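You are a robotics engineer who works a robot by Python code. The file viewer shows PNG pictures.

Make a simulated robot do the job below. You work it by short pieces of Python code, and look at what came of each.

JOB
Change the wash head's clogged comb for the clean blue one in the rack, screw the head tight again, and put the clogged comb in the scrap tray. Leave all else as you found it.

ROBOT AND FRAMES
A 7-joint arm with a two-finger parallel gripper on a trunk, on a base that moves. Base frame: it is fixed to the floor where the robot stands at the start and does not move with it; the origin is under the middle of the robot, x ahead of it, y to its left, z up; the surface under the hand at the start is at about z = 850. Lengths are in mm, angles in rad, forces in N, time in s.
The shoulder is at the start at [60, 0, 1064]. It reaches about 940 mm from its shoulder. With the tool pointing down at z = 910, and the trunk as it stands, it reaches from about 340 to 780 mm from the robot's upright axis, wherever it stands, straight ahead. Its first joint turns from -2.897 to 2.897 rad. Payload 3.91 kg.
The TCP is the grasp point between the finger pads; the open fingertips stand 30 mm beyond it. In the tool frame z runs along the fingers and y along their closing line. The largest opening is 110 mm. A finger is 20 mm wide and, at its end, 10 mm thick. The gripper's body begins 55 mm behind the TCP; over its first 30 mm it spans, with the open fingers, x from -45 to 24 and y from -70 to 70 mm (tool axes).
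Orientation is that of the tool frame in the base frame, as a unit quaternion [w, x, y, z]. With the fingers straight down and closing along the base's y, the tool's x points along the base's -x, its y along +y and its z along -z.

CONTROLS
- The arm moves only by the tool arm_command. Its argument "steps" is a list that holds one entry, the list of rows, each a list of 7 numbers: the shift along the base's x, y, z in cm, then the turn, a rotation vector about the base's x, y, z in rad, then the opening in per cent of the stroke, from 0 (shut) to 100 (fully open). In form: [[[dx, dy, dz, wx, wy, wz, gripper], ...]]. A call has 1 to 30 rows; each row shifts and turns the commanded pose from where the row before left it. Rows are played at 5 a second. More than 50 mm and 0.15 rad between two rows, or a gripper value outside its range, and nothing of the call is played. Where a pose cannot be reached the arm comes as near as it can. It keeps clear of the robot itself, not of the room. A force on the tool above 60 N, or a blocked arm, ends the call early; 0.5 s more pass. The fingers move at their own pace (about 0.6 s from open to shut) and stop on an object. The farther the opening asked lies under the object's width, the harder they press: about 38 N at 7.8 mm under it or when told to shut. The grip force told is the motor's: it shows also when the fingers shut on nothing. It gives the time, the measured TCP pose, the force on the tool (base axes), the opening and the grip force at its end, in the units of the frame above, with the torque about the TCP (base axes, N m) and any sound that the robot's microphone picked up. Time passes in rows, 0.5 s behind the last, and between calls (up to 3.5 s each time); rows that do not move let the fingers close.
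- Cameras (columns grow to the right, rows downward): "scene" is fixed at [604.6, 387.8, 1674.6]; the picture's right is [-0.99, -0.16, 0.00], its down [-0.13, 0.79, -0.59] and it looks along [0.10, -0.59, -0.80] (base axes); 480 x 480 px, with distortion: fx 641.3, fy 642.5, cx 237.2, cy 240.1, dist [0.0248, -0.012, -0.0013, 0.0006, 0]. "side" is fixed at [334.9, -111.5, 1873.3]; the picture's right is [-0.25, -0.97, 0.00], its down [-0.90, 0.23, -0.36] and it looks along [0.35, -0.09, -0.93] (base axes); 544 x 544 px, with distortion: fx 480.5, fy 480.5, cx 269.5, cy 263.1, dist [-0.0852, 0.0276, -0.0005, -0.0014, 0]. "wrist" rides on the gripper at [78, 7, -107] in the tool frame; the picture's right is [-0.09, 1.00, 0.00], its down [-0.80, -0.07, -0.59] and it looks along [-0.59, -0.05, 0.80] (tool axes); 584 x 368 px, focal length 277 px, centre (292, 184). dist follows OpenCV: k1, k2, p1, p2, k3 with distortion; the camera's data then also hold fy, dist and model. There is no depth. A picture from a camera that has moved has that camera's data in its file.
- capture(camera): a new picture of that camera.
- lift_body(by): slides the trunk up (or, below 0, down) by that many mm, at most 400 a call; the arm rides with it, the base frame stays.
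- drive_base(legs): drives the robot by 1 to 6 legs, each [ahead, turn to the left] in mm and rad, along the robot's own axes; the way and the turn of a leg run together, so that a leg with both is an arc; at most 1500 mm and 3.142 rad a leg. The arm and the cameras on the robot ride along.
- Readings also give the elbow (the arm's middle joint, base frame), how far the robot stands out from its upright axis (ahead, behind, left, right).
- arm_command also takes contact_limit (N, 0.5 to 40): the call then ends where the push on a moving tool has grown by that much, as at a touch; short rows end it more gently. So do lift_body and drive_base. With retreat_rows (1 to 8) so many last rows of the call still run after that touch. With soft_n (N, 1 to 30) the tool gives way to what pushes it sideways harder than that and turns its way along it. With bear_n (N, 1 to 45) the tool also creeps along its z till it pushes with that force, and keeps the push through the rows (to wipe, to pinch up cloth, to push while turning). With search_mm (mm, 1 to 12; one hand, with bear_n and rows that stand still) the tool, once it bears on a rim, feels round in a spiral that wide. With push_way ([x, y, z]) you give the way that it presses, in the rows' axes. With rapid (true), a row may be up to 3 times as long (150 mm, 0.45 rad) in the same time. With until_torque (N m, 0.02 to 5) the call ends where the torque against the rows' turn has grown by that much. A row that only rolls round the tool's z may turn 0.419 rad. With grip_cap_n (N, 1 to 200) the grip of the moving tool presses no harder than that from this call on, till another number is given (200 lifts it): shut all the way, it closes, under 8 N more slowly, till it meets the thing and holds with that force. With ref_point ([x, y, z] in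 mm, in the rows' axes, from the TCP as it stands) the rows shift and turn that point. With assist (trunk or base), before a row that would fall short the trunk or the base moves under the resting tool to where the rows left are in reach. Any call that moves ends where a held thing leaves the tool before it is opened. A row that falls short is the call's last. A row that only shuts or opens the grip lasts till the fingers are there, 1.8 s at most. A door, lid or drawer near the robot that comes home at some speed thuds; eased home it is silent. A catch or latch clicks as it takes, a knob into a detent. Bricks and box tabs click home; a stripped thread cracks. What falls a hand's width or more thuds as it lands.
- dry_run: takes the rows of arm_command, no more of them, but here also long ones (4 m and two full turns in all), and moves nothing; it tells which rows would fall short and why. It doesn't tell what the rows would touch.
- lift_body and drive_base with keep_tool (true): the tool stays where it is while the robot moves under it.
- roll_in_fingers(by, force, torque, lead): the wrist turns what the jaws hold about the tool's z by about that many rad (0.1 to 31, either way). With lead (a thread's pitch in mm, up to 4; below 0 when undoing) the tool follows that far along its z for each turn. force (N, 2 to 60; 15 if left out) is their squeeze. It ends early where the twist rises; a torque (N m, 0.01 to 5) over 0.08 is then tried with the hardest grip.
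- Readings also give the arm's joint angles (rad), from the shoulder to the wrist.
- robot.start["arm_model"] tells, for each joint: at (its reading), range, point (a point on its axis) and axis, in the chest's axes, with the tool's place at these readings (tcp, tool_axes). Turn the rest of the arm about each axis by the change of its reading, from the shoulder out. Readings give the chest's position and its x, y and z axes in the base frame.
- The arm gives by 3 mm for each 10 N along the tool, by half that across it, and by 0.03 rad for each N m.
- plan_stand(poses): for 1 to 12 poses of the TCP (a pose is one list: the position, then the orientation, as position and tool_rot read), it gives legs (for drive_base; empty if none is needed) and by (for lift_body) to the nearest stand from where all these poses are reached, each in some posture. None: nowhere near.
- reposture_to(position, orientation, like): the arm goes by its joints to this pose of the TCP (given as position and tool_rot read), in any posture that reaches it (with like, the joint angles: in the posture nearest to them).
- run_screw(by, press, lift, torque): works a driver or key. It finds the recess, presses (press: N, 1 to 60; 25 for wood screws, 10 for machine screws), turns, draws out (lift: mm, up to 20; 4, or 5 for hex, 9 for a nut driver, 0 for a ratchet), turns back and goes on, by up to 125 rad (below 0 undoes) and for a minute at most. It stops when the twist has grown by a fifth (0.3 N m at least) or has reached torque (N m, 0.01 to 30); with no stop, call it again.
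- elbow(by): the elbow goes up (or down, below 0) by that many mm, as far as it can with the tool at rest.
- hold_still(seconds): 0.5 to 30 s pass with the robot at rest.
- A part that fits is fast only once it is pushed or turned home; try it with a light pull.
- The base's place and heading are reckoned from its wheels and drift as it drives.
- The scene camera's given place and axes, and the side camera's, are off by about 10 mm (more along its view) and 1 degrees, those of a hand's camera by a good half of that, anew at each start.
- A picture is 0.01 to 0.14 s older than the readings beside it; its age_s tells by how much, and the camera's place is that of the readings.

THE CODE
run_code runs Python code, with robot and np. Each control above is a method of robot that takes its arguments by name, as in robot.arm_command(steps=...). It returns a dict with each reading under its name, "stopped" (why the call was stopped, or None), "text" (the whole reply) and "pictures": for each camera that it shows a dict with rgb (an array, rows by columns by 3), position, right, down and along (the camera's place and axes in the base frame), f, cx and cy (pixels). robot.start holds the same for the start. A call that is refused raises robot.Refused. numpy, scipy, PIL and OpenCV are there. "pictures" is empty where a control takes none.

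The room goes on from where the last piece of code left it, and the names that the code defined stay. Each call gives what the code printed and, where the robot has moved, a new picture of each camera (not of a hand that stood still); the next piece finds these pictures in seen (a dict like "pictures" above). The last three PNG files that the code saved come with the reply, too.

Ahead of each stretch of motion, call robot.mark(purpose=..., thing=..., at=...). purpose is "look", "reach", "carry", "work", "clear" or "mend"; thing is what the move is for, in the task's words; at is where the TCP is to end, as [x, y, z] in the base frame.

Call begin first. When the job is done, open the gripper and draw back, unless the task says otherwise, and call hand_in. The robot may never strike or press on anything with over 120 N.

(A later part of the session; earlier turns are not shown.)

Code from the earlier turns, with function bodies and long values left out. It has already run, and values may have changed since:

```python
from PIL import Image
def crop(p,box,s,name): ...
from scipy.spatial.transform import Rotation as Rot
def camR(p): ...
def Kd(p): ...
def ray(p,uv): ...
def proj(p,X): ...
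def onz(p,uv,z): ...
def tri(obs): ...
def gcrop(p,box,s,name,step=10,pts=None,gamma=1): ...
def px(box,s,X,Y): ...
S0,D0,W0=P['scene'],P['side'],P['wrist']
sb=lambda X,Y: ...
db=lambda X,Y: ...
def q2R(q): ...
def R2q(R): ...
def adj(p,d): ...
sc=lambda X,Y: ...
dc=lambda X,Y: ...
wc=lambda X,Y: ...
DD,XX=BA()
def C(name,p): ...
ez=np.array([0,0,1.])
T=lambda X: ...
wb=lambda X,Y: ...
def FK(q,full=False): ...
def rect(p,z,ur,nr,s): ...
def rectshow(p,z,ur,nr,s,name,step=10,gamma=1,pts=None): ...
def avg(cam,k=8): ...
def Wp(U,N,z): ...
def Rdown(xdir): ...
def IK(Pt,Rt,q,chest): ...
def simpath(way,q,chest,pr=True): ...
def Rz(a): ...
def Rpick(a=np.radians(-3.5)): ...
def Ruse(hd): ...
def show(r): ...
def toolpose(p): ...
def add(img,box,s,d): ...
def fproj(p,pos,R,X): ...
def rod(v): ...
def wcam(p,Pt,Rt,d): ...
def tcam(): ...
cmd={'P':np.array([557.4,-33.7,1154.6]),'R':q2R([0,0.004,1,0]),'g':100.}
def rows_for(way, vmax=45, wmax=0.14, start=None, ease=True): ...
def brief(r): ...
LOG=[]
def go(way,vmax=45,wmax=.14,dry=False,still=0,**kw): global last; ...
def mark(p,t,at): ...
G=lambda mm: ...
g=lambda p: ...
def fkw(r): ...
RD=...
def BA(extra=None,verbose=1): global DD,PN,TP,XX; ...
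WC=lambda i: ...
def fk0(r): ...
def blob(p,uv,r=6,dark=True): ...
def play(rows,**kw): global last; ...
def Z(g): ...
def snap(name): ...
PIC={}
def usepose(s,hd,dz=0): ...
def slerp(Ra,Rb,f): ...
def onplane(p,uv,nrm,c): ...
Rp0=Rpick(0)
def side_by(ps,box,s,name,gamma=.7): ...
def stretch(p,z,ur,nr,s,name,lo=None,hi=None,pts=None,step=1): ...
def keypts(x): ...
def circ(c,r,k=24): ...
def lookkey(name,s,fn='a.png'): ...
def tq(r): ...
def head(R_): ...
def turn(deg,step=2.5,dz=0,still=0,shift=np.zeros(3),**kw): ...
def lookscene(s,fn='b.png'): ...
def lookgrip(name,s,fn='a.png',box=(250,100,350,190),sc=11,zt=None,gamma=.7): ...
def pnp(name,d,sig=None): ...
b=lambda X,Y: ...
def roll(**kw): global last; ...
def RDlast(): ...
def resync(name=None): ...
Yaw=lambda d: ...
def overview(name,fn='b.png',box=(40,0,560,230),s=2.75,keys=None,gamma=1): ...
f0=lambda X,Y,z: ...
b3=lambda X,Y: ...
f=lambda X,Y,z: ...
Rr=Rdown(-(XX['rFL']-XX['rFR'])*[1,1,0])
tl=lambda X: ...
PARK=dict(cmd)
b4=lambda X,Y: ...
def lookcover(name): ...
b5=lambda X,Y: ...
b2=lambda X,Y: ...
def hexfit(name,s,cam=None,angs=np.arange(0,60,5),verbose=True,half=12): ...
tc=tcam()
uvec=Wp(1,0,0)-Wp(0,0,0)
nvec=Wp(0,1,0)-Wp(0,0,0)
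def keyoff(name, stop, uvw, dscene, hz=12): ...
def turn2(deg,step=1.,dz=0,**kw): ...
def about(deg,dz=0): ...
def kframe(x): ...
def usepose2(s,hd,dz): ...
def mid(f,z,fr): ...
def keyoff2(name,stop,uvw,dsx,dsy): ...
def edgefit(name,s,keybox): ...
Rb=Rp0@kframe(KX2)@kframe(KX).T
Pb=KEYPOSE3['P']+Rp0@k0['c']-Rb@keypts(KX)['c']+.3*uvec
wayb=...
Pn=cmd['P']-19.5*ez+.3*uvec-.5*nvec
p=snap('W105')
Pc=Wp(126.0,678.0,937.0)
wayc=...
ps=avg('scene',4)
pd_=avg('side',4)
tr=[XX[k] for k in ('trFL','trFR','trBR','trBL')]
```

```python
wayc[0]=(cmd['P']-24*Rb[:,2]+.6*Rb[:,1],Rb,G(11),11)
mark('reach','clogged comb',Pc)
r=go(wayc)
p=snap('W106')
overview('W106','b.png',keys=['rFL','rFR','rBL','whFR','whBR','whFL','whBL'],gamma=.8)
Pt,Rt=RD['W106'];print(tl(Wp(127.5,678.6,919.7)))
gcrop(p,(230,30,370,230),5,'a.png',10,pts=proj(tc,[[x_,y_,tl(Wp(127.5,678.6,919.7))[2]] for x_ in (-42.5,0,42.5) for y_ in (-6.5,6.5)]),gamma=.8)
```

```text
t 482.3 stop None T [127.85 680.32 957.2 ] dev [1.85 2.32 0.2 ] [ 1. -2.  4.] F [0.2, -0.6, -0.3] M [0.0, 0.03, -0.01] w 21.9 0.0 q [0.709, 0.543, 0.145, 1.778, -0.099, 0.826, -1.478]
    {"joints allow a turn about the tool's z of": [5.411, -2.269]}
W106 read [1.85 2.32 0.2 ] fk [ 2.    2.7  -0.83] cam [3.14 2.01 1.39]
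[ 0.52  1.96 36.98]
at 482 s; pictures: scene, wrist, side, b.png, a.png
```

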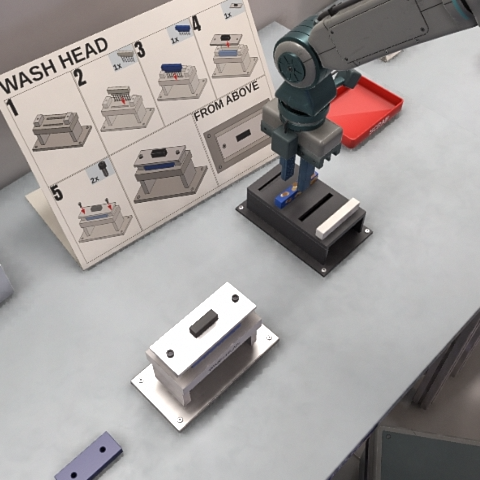

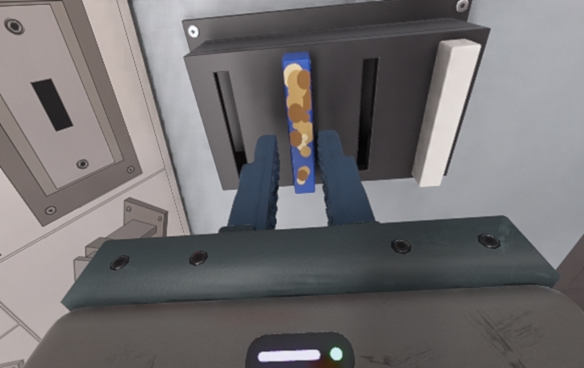

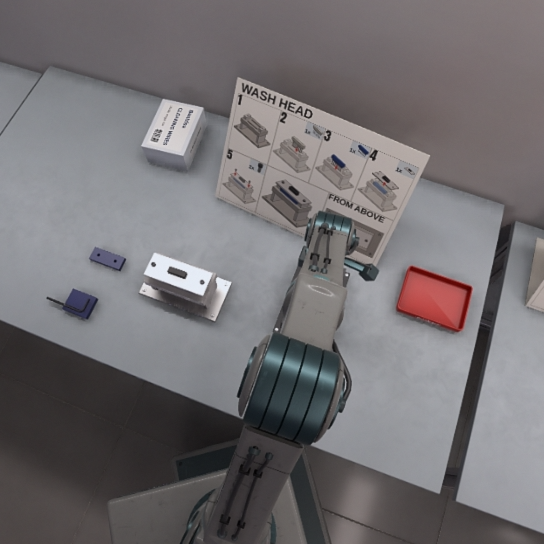

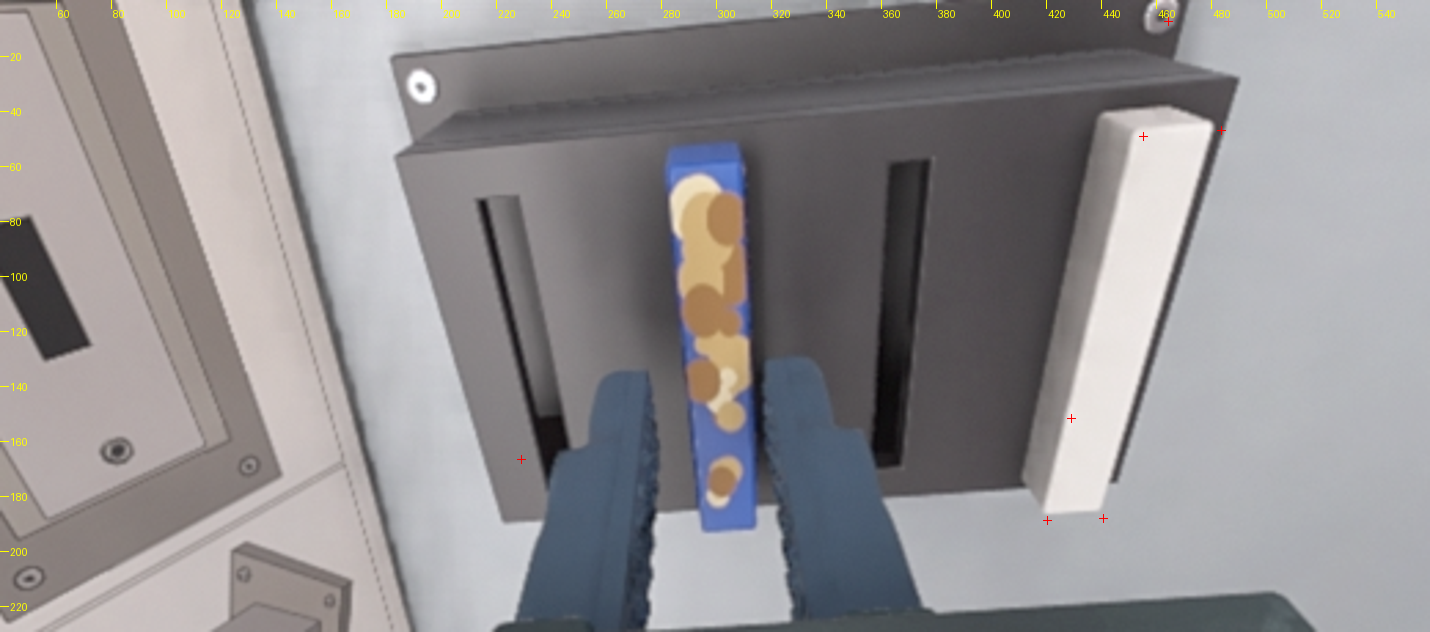

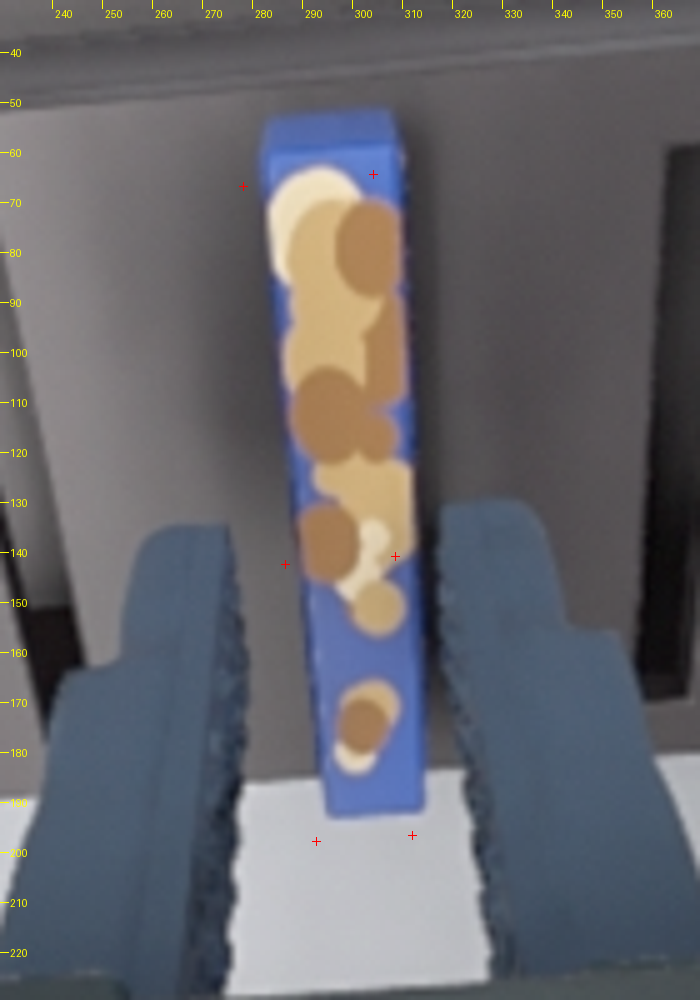

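```python
Pc=cmd['P']-1.2*nvec-1.2*uvec-19.5*ez
mark('reach','clogged comb',Pc)
r=go([(Pc,Rr,G(22),5)],contact_limit=5)
assert not r['stopped']
r=play([Z(0)],grip_cap_n=25)
p=snap('W107')
gcrop(p,(230,30,370,230),5,'a.png',10,pts=proj(tc,[[x_,y_,18] for x_ in (-42.5,0,42.5) for y_ in (-6.5,6.5)]),gamma=.8)
def lean(deg): return rod(Rot.from_matrix(Rp0@Rr.T).as_rotvec()/30*deg)@Rr
Rt_=lean(48);print(T(Rt_[:,2]))
Ptr=Wp(-123,737,898)
wayt=[(cmd['P']+46*ez,Rr,0,10),(Wp(95,680,992),lean(5),0),(Wp(-20,700,985),lean(28),0),(Wp(-110,728,945),Rt_,0),(Ptr+12*ez,Rt_,0,16)]
go(wayt,vmax=32,wmax=.11,dry=True)
go(wayt+[(Ptr,Rt_,0),(Ptr-60*Rt_[:,2],Rt_,0)],dry=True)
```

```text
t 483.6 stop None T [126.62 679.11 940.  ] dev [1.82 2.31 2.5 ] [ 0. -4.  4.] F [0.3, -0.7, -1.1] M [-0.01, -0.04, -0.01] w 21.9 0.1 q [0.707, 0.571, 0.14, 1.794, -0.106, 0.782, -1.475]
    {"joints allow a turn about the tool's z of": [5.411, -2.269]}
t 484.4 stop None T [126.85 679.44 939.5 ] dev [2.05 2.64 2.  ] [ 0. -4.  4.] F [0.2, -0.7, -0.7] M [0.0, 0.01, 0.0] w 13.1 24.0 q [0.707, 0.571, 0.14, 1.792, -0.105, 0.782, -1.475]
    {'mean force': [0.35, 0.14, -0.11], "joints allow a turn about the tool's z of": [5.411, -2.269]}
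W107 read [2.05 2.64 2.  ] fk [2.19 3.8  0.45] cam [3.24 2.03 2.47]
[ 0.    0.74 -0.67]
16 every row is in reach
16 every row is in reach
at 484 s; pictures: scene, wrist, side, a.png
```

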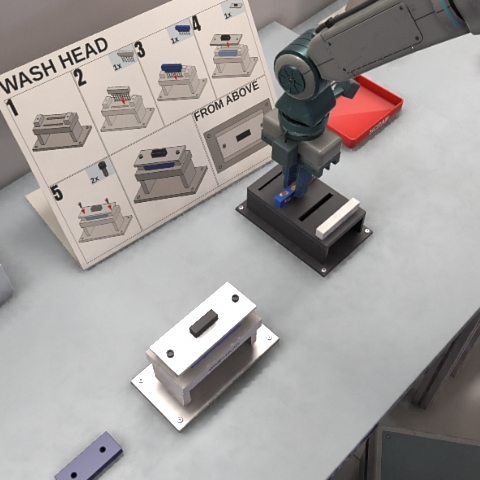

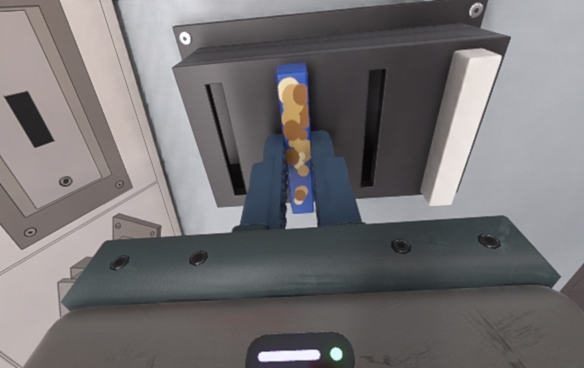

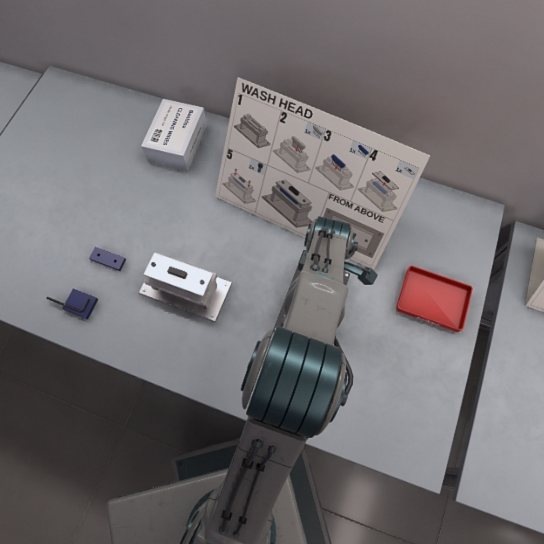

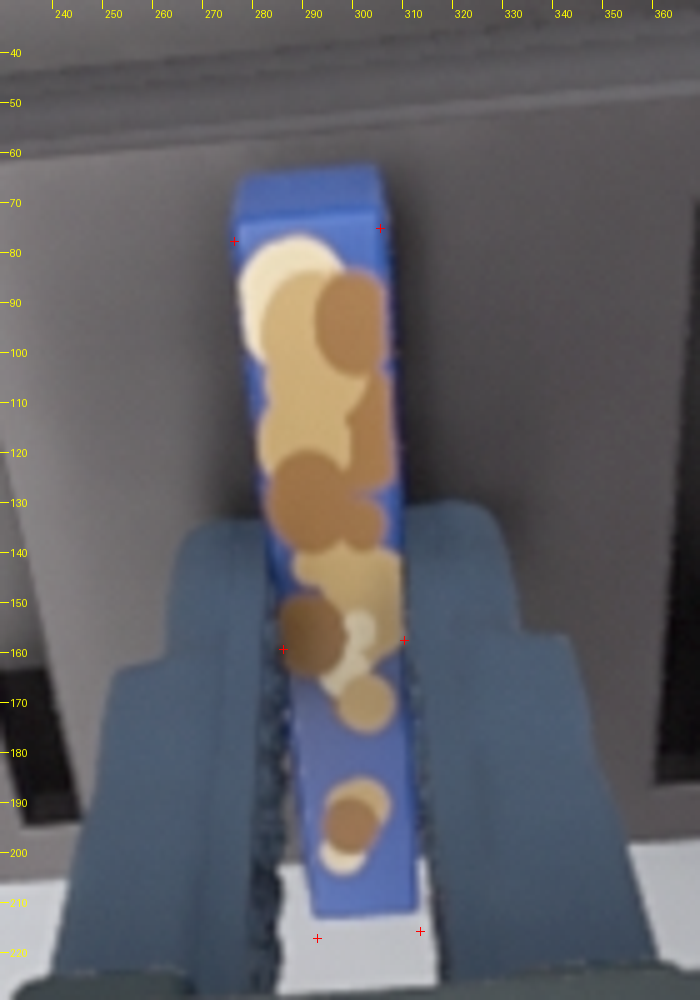

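```python
Ptr=Wp(-123,734,898)
wayt=[(cmd['P']+46*ez,Rr,0,10),(Wp(95,680,992),lean(5),0),(Wp(-20,700,985),lean(28),0),(Wp(-110,726,945),Rt_,0),(Ptr+12*ez,Rt_,0,16)]
mark('carry','clogged comb',Ptr)
r=go(wayt,vmax=32,wmax=.11)
p=snap('W108');Pt,Rt=RD['W108']
cpts=[Pt+Rt@np.array(q) for q in ([-36,0,68.5],[40,0,68.5],[-40.5,-6.5,20.5],[44.5,-6.5,20.5])]
print([T(q) for q in cpts])
overview('W108','b.png',keys=['trFL','trFR','trBR','trBL'],gamma=.8)
ps=avg('scene',4)
gcrop(ps,(280,30,440,190),6,'a.png',10,pts=proj(C('scene',ps),tr+cpts))
```

```text
t 488.1 stop None T [-120.73  735.02  913.5 ] dev [2.27 1.02 3.5 ] [-4. -3. -2.] F [0.8, -0.8, -0.7] M [0.0, 0.0, 0.0] w 13.1 24.5 q [1.686, 0.836, 0.712, 1.93, -0.082, -0.178, -2.22]
    {"joints allow a turn about the tool's z of": [6.283, -3.316]}
W108 read [2.27 1.02 3.5 ] fk [1.43 1.93 0.83] cam [2.12 1.82 1.82]
[array([-85.31, 786.58, 866.42]), array([-161.31,  786.52,  866.62]), array([-80.69, 755.13, 903.24]), array([-165.69,  755.06,  903.47])]
at 488 s; pictures: scene, wrist, side, b.png, a.png
```

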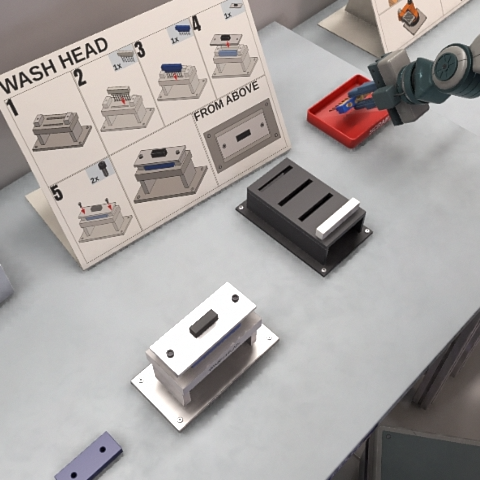

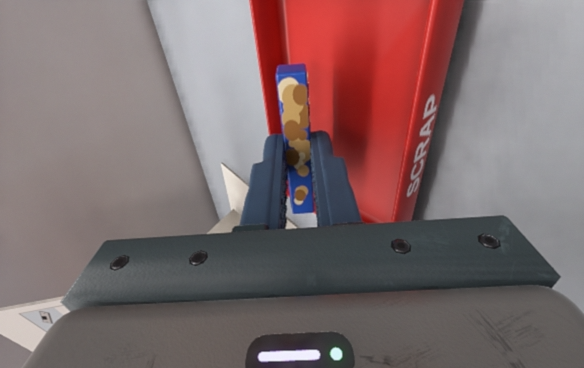

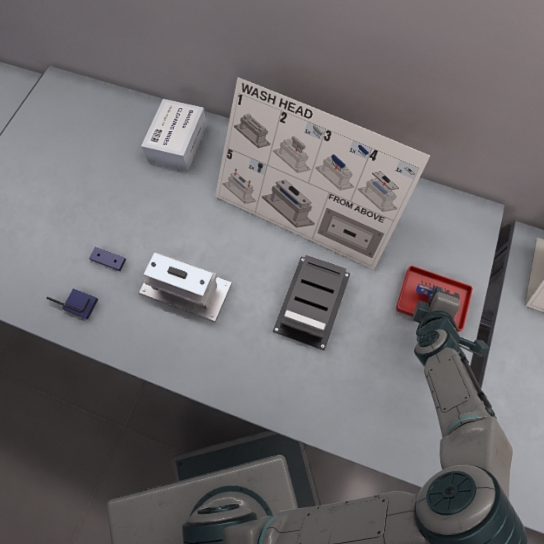

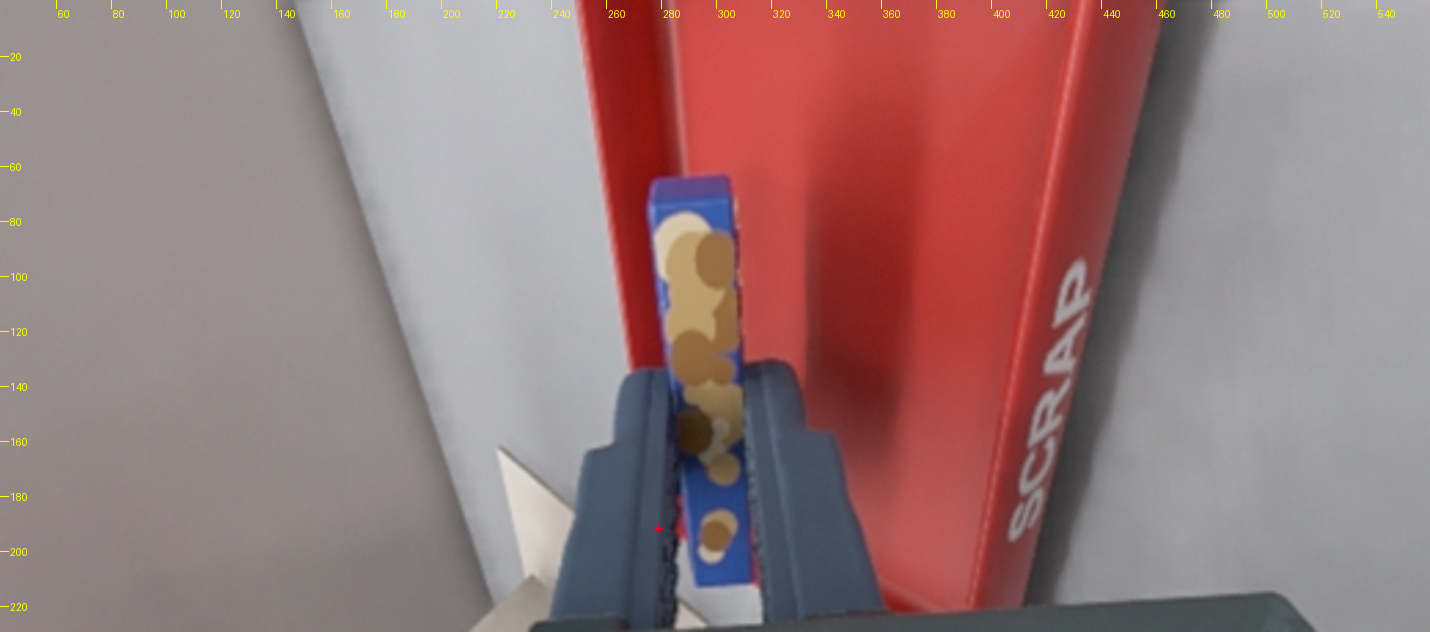

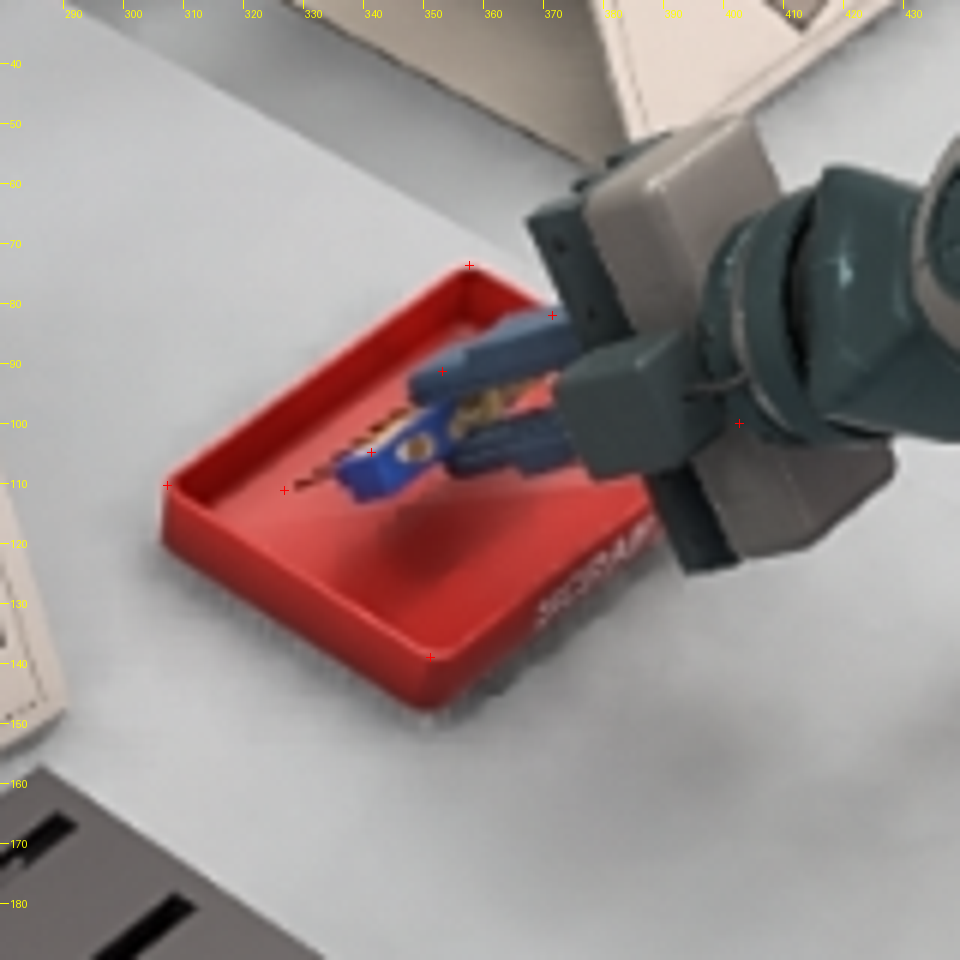

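```python
Pn=cmd['P']-13.5*ez+2*nvec
mark('carry','clogged comb',Pn)
r=go([(Pn+5*ez,Rt_,0,3.5),(Pn,Rt_,0,1.7)],contact_limit=3.5)
p=snap('W109');Pt,Rt=RD['W109']
cpts=[Pt+Rt@np.array(q) for q in ([-36,0,68.5],[40,0,68.5],[-40.5,-6.5,20.5],[44.5,-6.5,20.5])]
print([T(q) for q in cpts])
ps=avg('scene',4)
gcrop(ps,(280,30,440,190),6,'a.png',10,pts=proj(C('scene',ps),tr+cpts))
```

```text
t 490.2 stop stopped in row 7: the force on the tool changed by as much as was asked; the commanded pose now lies on the row's line, as far along as the tool got T [-120.89  739.44  899.1 ] dev [0. 0. 0.] [0. 0. 0.] F [0.3, 0.4, 1.1] M [0.01, -0.02, 0.0] w 13.1 25.0 q [1.677, 0.867, 0.705, 1.922, -0.098, -0.201, -2.22]
    {"joints allow a turn about the tool's z of": [6.283, -3.316], 'stopped in row 7': "the force on the tool changed by as much as was asked; the commanded pose now lies on the row's line, as far along as the tool got"}
W109 read [0. 0. 0.] fk [ 0.4  -0.46  0.11] cam [-0.42 -1.67  2.7 ]
[array([-84.65, 790.55, 853.84]), array([-160.65,  790.61,  853.84]), array([-80.18, 758.85, 890.47]), array([-165.18,  758.92,  890.46])]
at 490 s; pictures: scene, wrist, side, a.png
```

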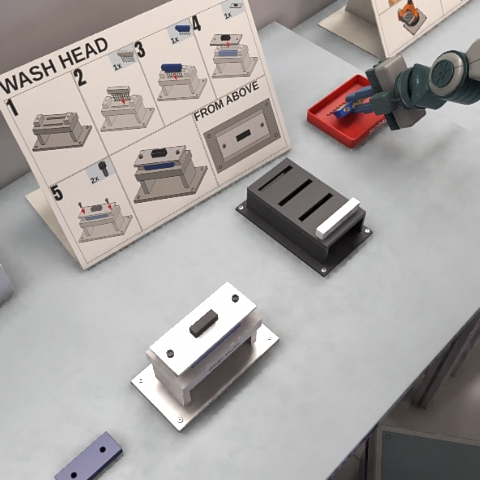

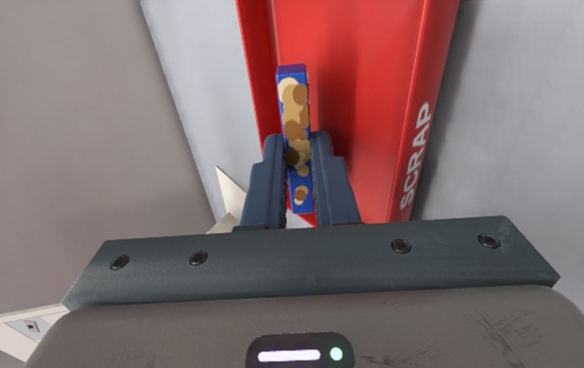

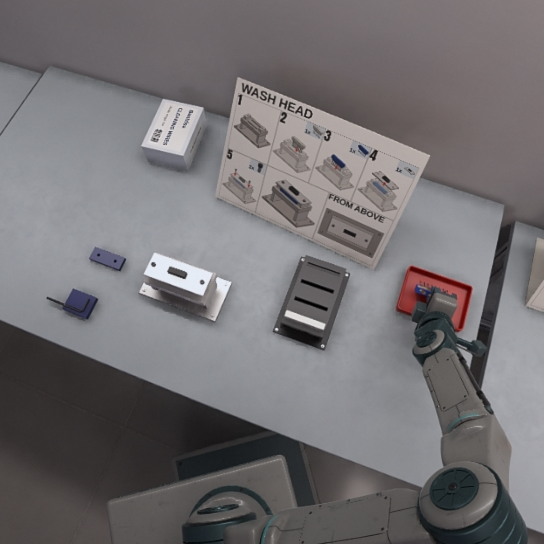

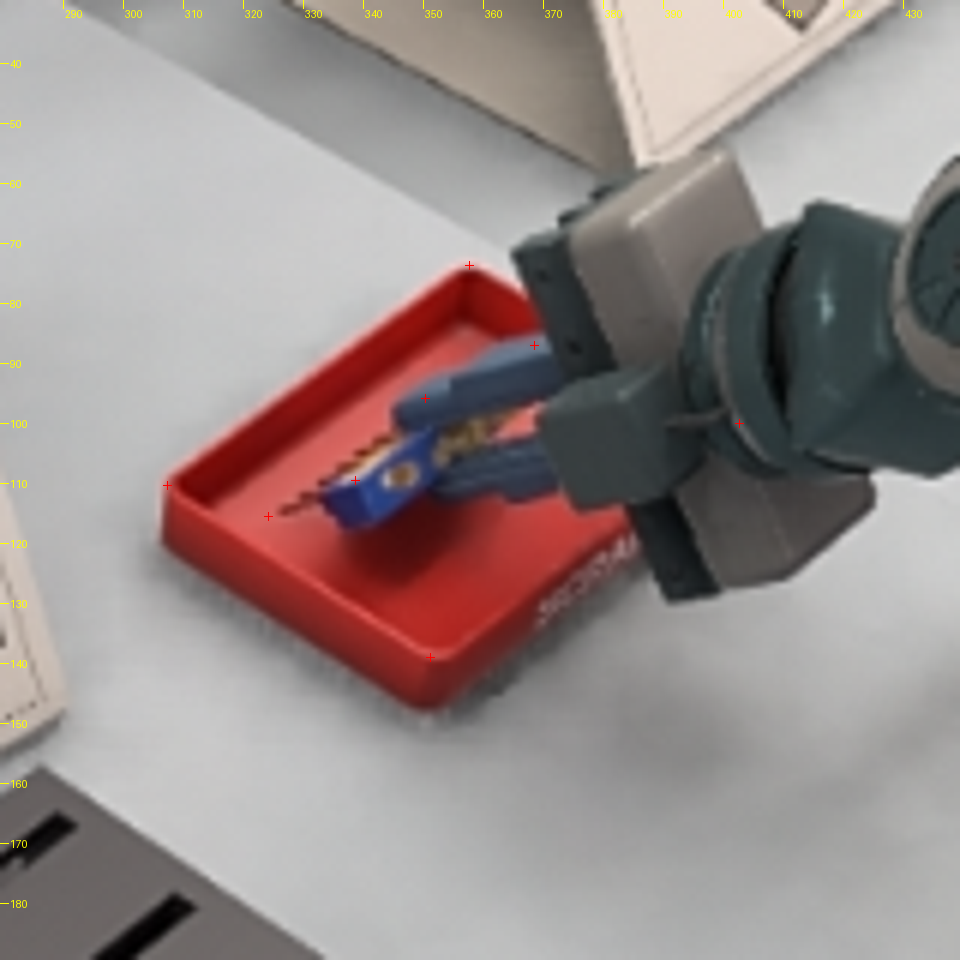

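```python
cmd['g']=G(13)
Pn=cmd['P']-26*cmd['R'][:,2]
mark('clear','clogged comb',Pn)
rows=[Z(G(18))]+[[0,0,-.04,0,0,0,G(g_)] for g_ in (22,26)]+[[float(a) for a in np.r_[-s_*cmd['R'][:,2]/10,0,0,0,G(26)]] for s_ in (3,4,5,6,8)]
r=play(rows);print(r['text'])
ps=avg('scene',4)
gcrop(ps,(280,30,440,190),6,'a.png',10,pts=proj(C('scene',ps),tr))
```

```text
t 492.7 stop None T [-120.73  718.32  916.5 ] dev [ 0.18 -1.6   1.03] [-3. 11. -1.] F [-0.9, -0.2, 0.1] M [0.01, 0.02, 0.02] w 26.0 0.0 q [1.726, 0.81, 0.731, 1.984, -0.108, -0.194, -2.204]
    {"joints allow a turn about the tool's z of": [6.283, -3.316]}
time_s: 492.7
position: [514.5, -515.6, 916.5]
tool_rot: [0.184, -0.419, 0.811, -0.365]
ft_force: [-0.9, -0.2, 0.1]
wrist_torque: [0.01, 0.02, 0.02]
gripper_width: 26.0
grasp_force: 0.0
joint angles: [1.726, 0.81, 0.731, 1.984, -0.108, -0.194, -2.204]
elbow: [184.9, -296.3, 1304.1]
joints allow a turn about the tool's z of: [6.283, -3.316]
trunk travel left (down, up): [-511.0, 99.0]
robot x, y, heading: [148.6, -1.0, -0.006]
stands out: [407.0, 250.0, 258.0, 543.0]
chest position: [149.0, -1.1, 1064.9]
chest axes: [[1.0, -0.0078, -0.0001], [0.0078, 1.0, 0.0002], [0.0001, -0.0002, 1.0]]
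at 493 s; pictures: scene, wrist, side, a.png
```

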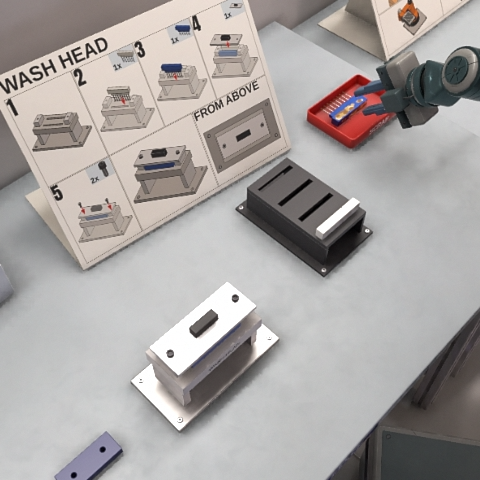

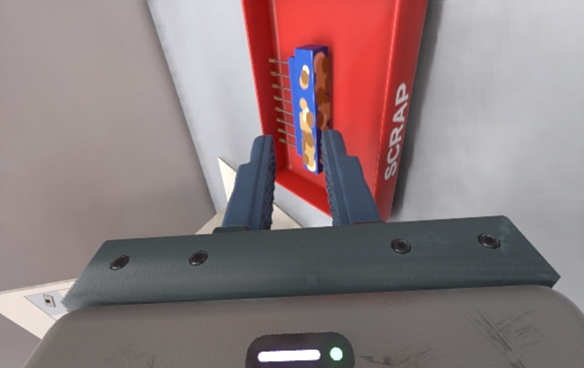

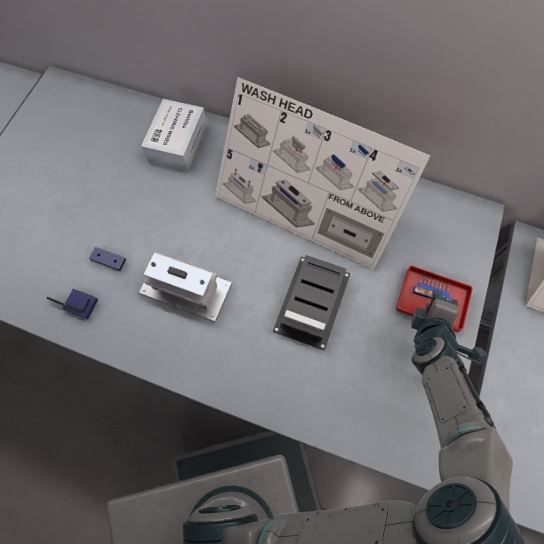

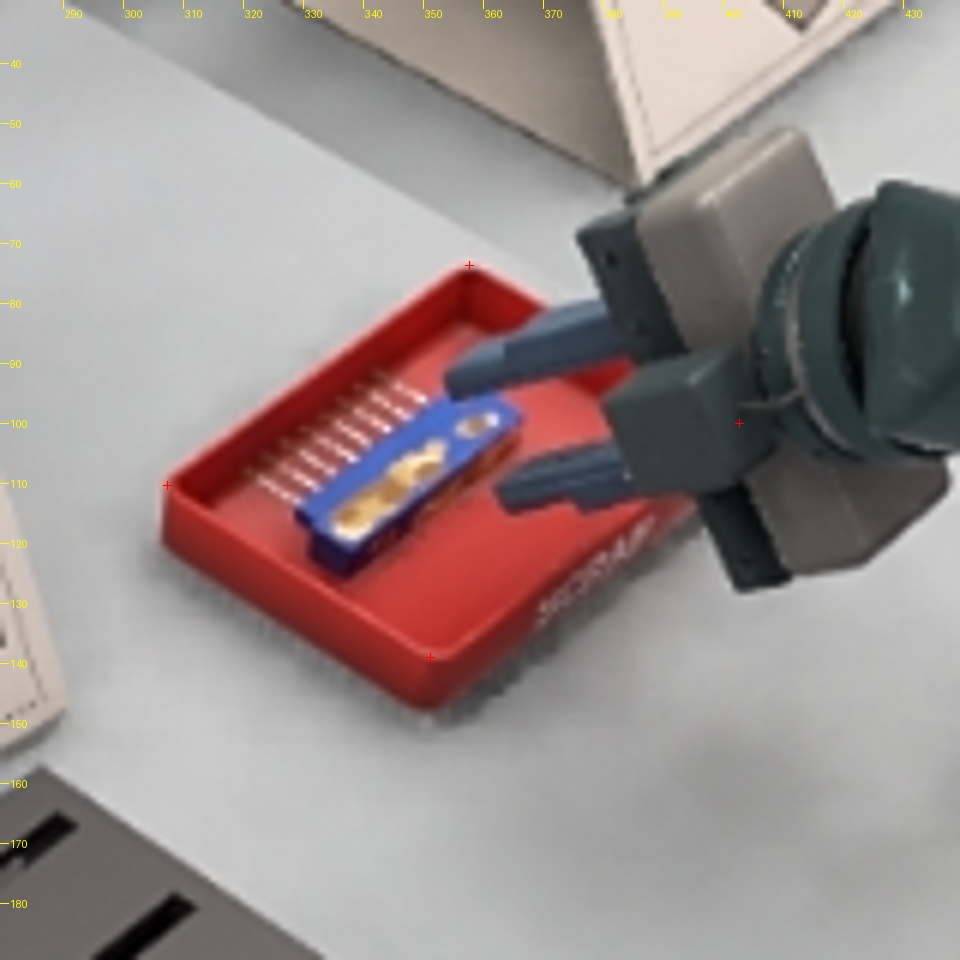

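```python
Pe=Wp(-115,640,1050)
waye=[(cmd['P']+35*ez-20*nvec,cmd['R'],G(30),25),(Pe,cmd['R'],100)]
go(waye,vmax=35,dry=True)
mark('clear','scrap tray',Pe)
r=go(waye,vmax=35,grip_cap_n=200)
ps=avg('scene',6);pd_=avg('side',6)
Image.fromarray(np.hstack([S0['rgb'],ps['rgb']]).astype(np.uint8)).resize((1728,864),Image.BICUBIC).save('a.png')
Image.fromarray(np.vstack([D0['rgb'][60:380],pd_['rgb'][60:380]]).astype(np.uint8)).resize((1088,1280),Image.BICUBIC).save('b.png')
Image.fromarray(np.hstack([S0['rgb'][270:440,120:290],ps['rgb'][270:440,120:290]]).astype(np.uint8)).resize((1700,850),Image.BICUBIC).save('c.png')
```

```text
6 every row is in reach
t 494.3 stop None T [-114.82  637.79 1051.1 ] dev [ 0.18 -2.21  1.1 ] [ 3. 13.  2.] F [0.5, 1.1, -0.6] M [0.02, 0.05, -0.01] w 109.9 0.1 q [2.22, 0.52, 1.185, 2.157, -0.155, 0.052, -2.082]
    {"joints allow a turn about the tool's z of": [6.283, -2.094]}
at 494 s; pictures: scene, wrist, side, a.png, b.png, c.png
```

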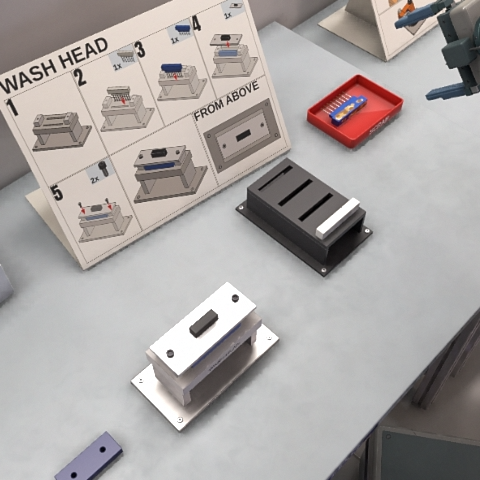

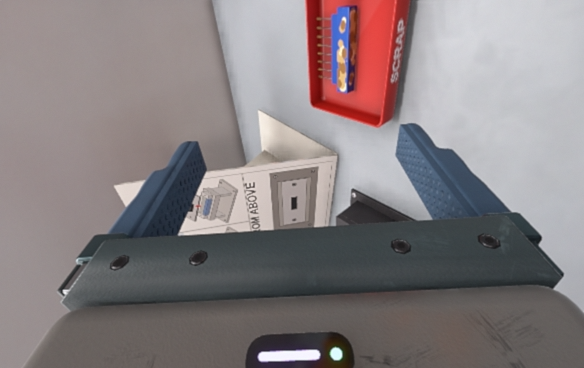

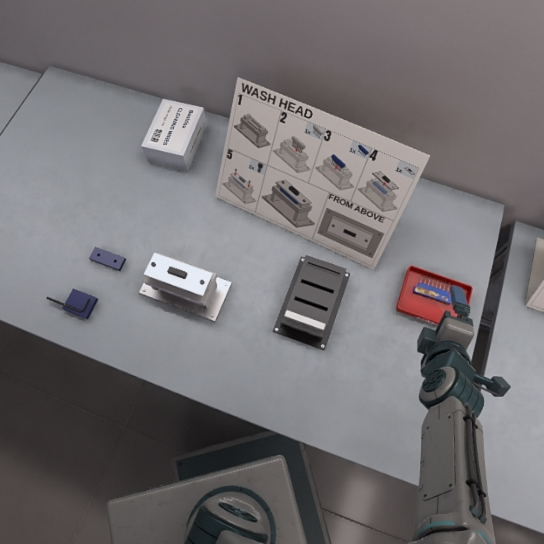

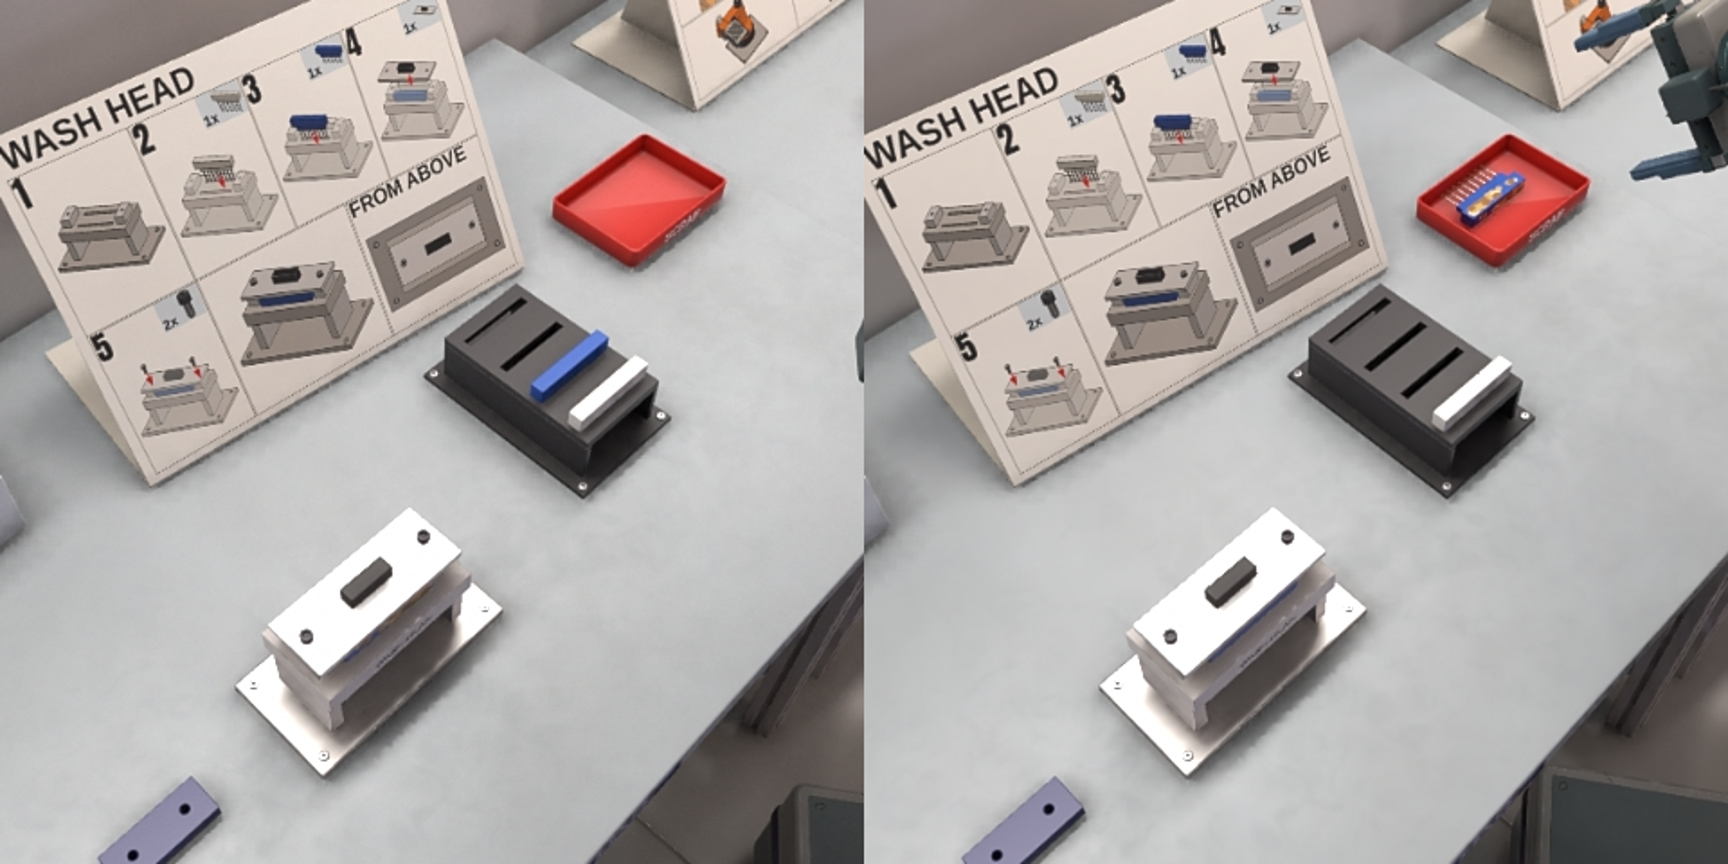

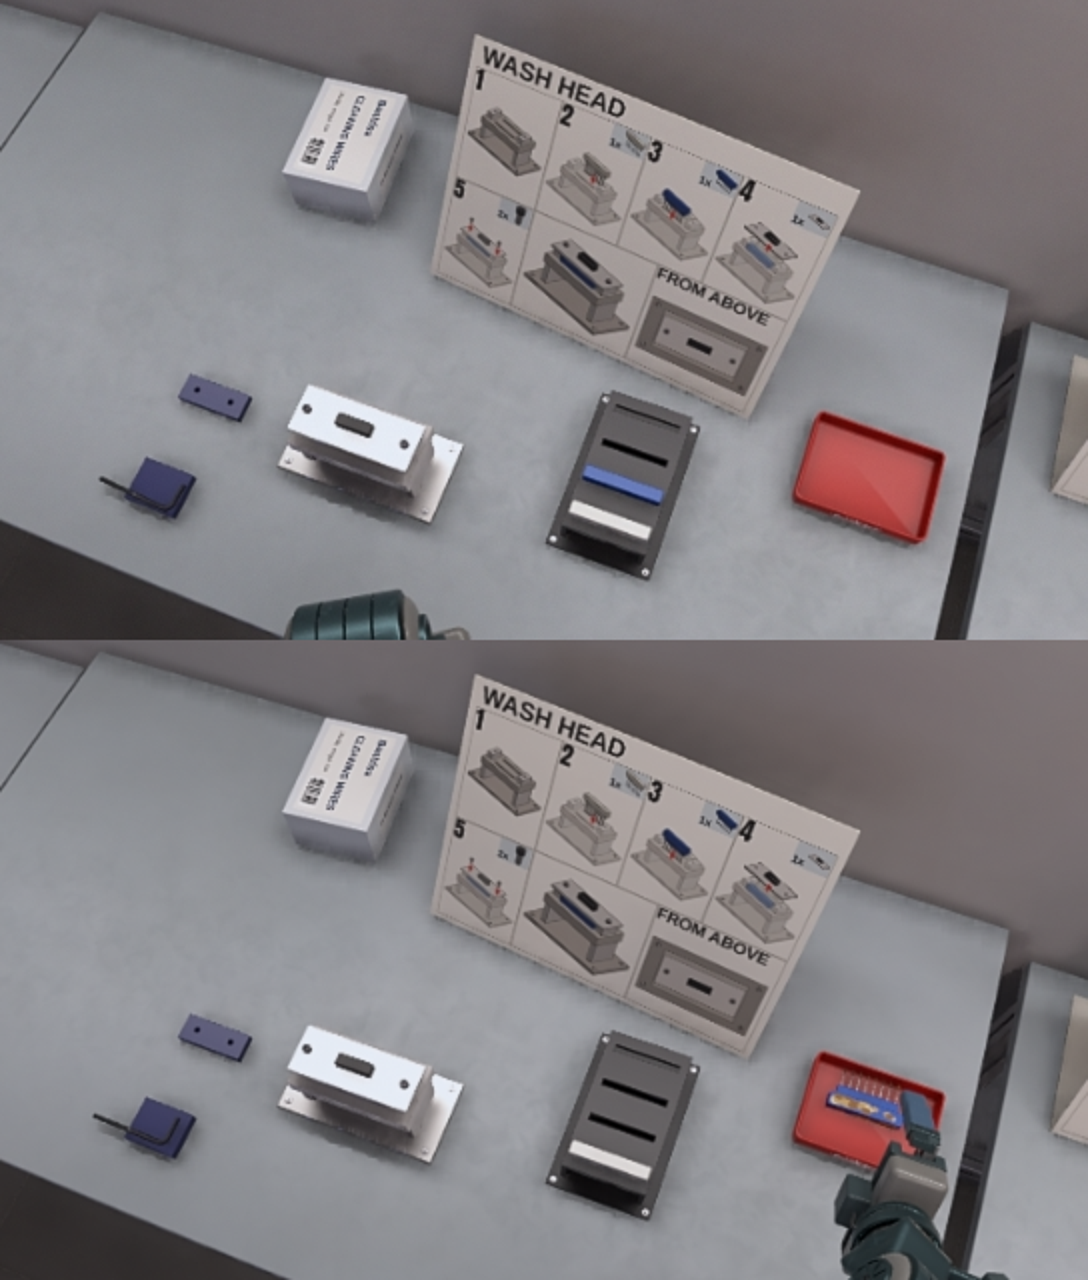

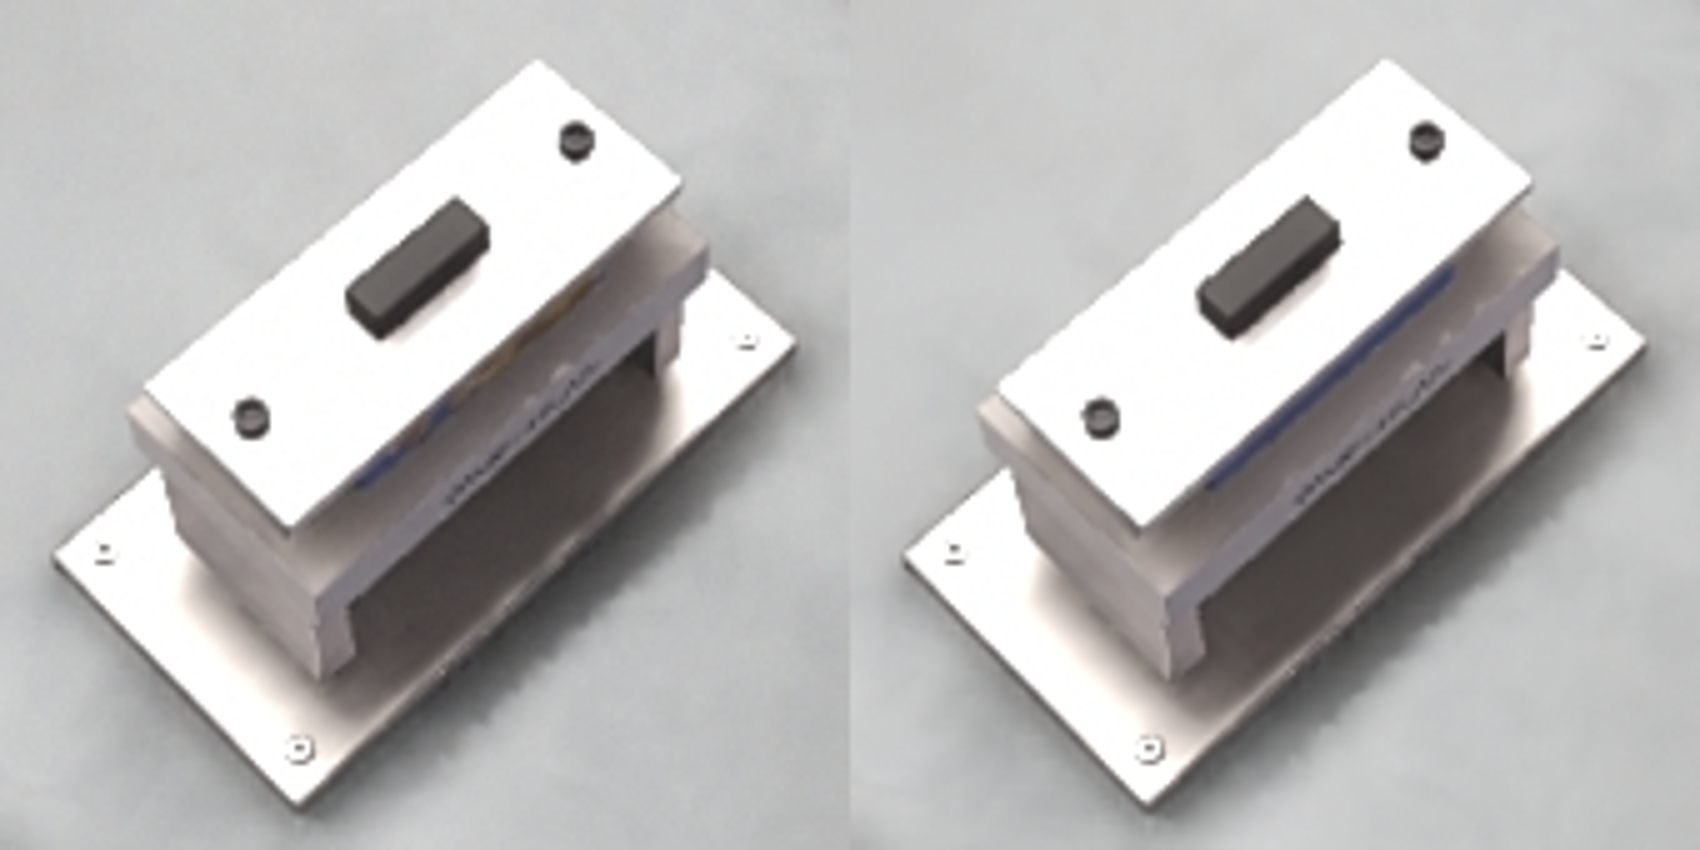

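Request:
hand_in()

```text
Handed in.
```

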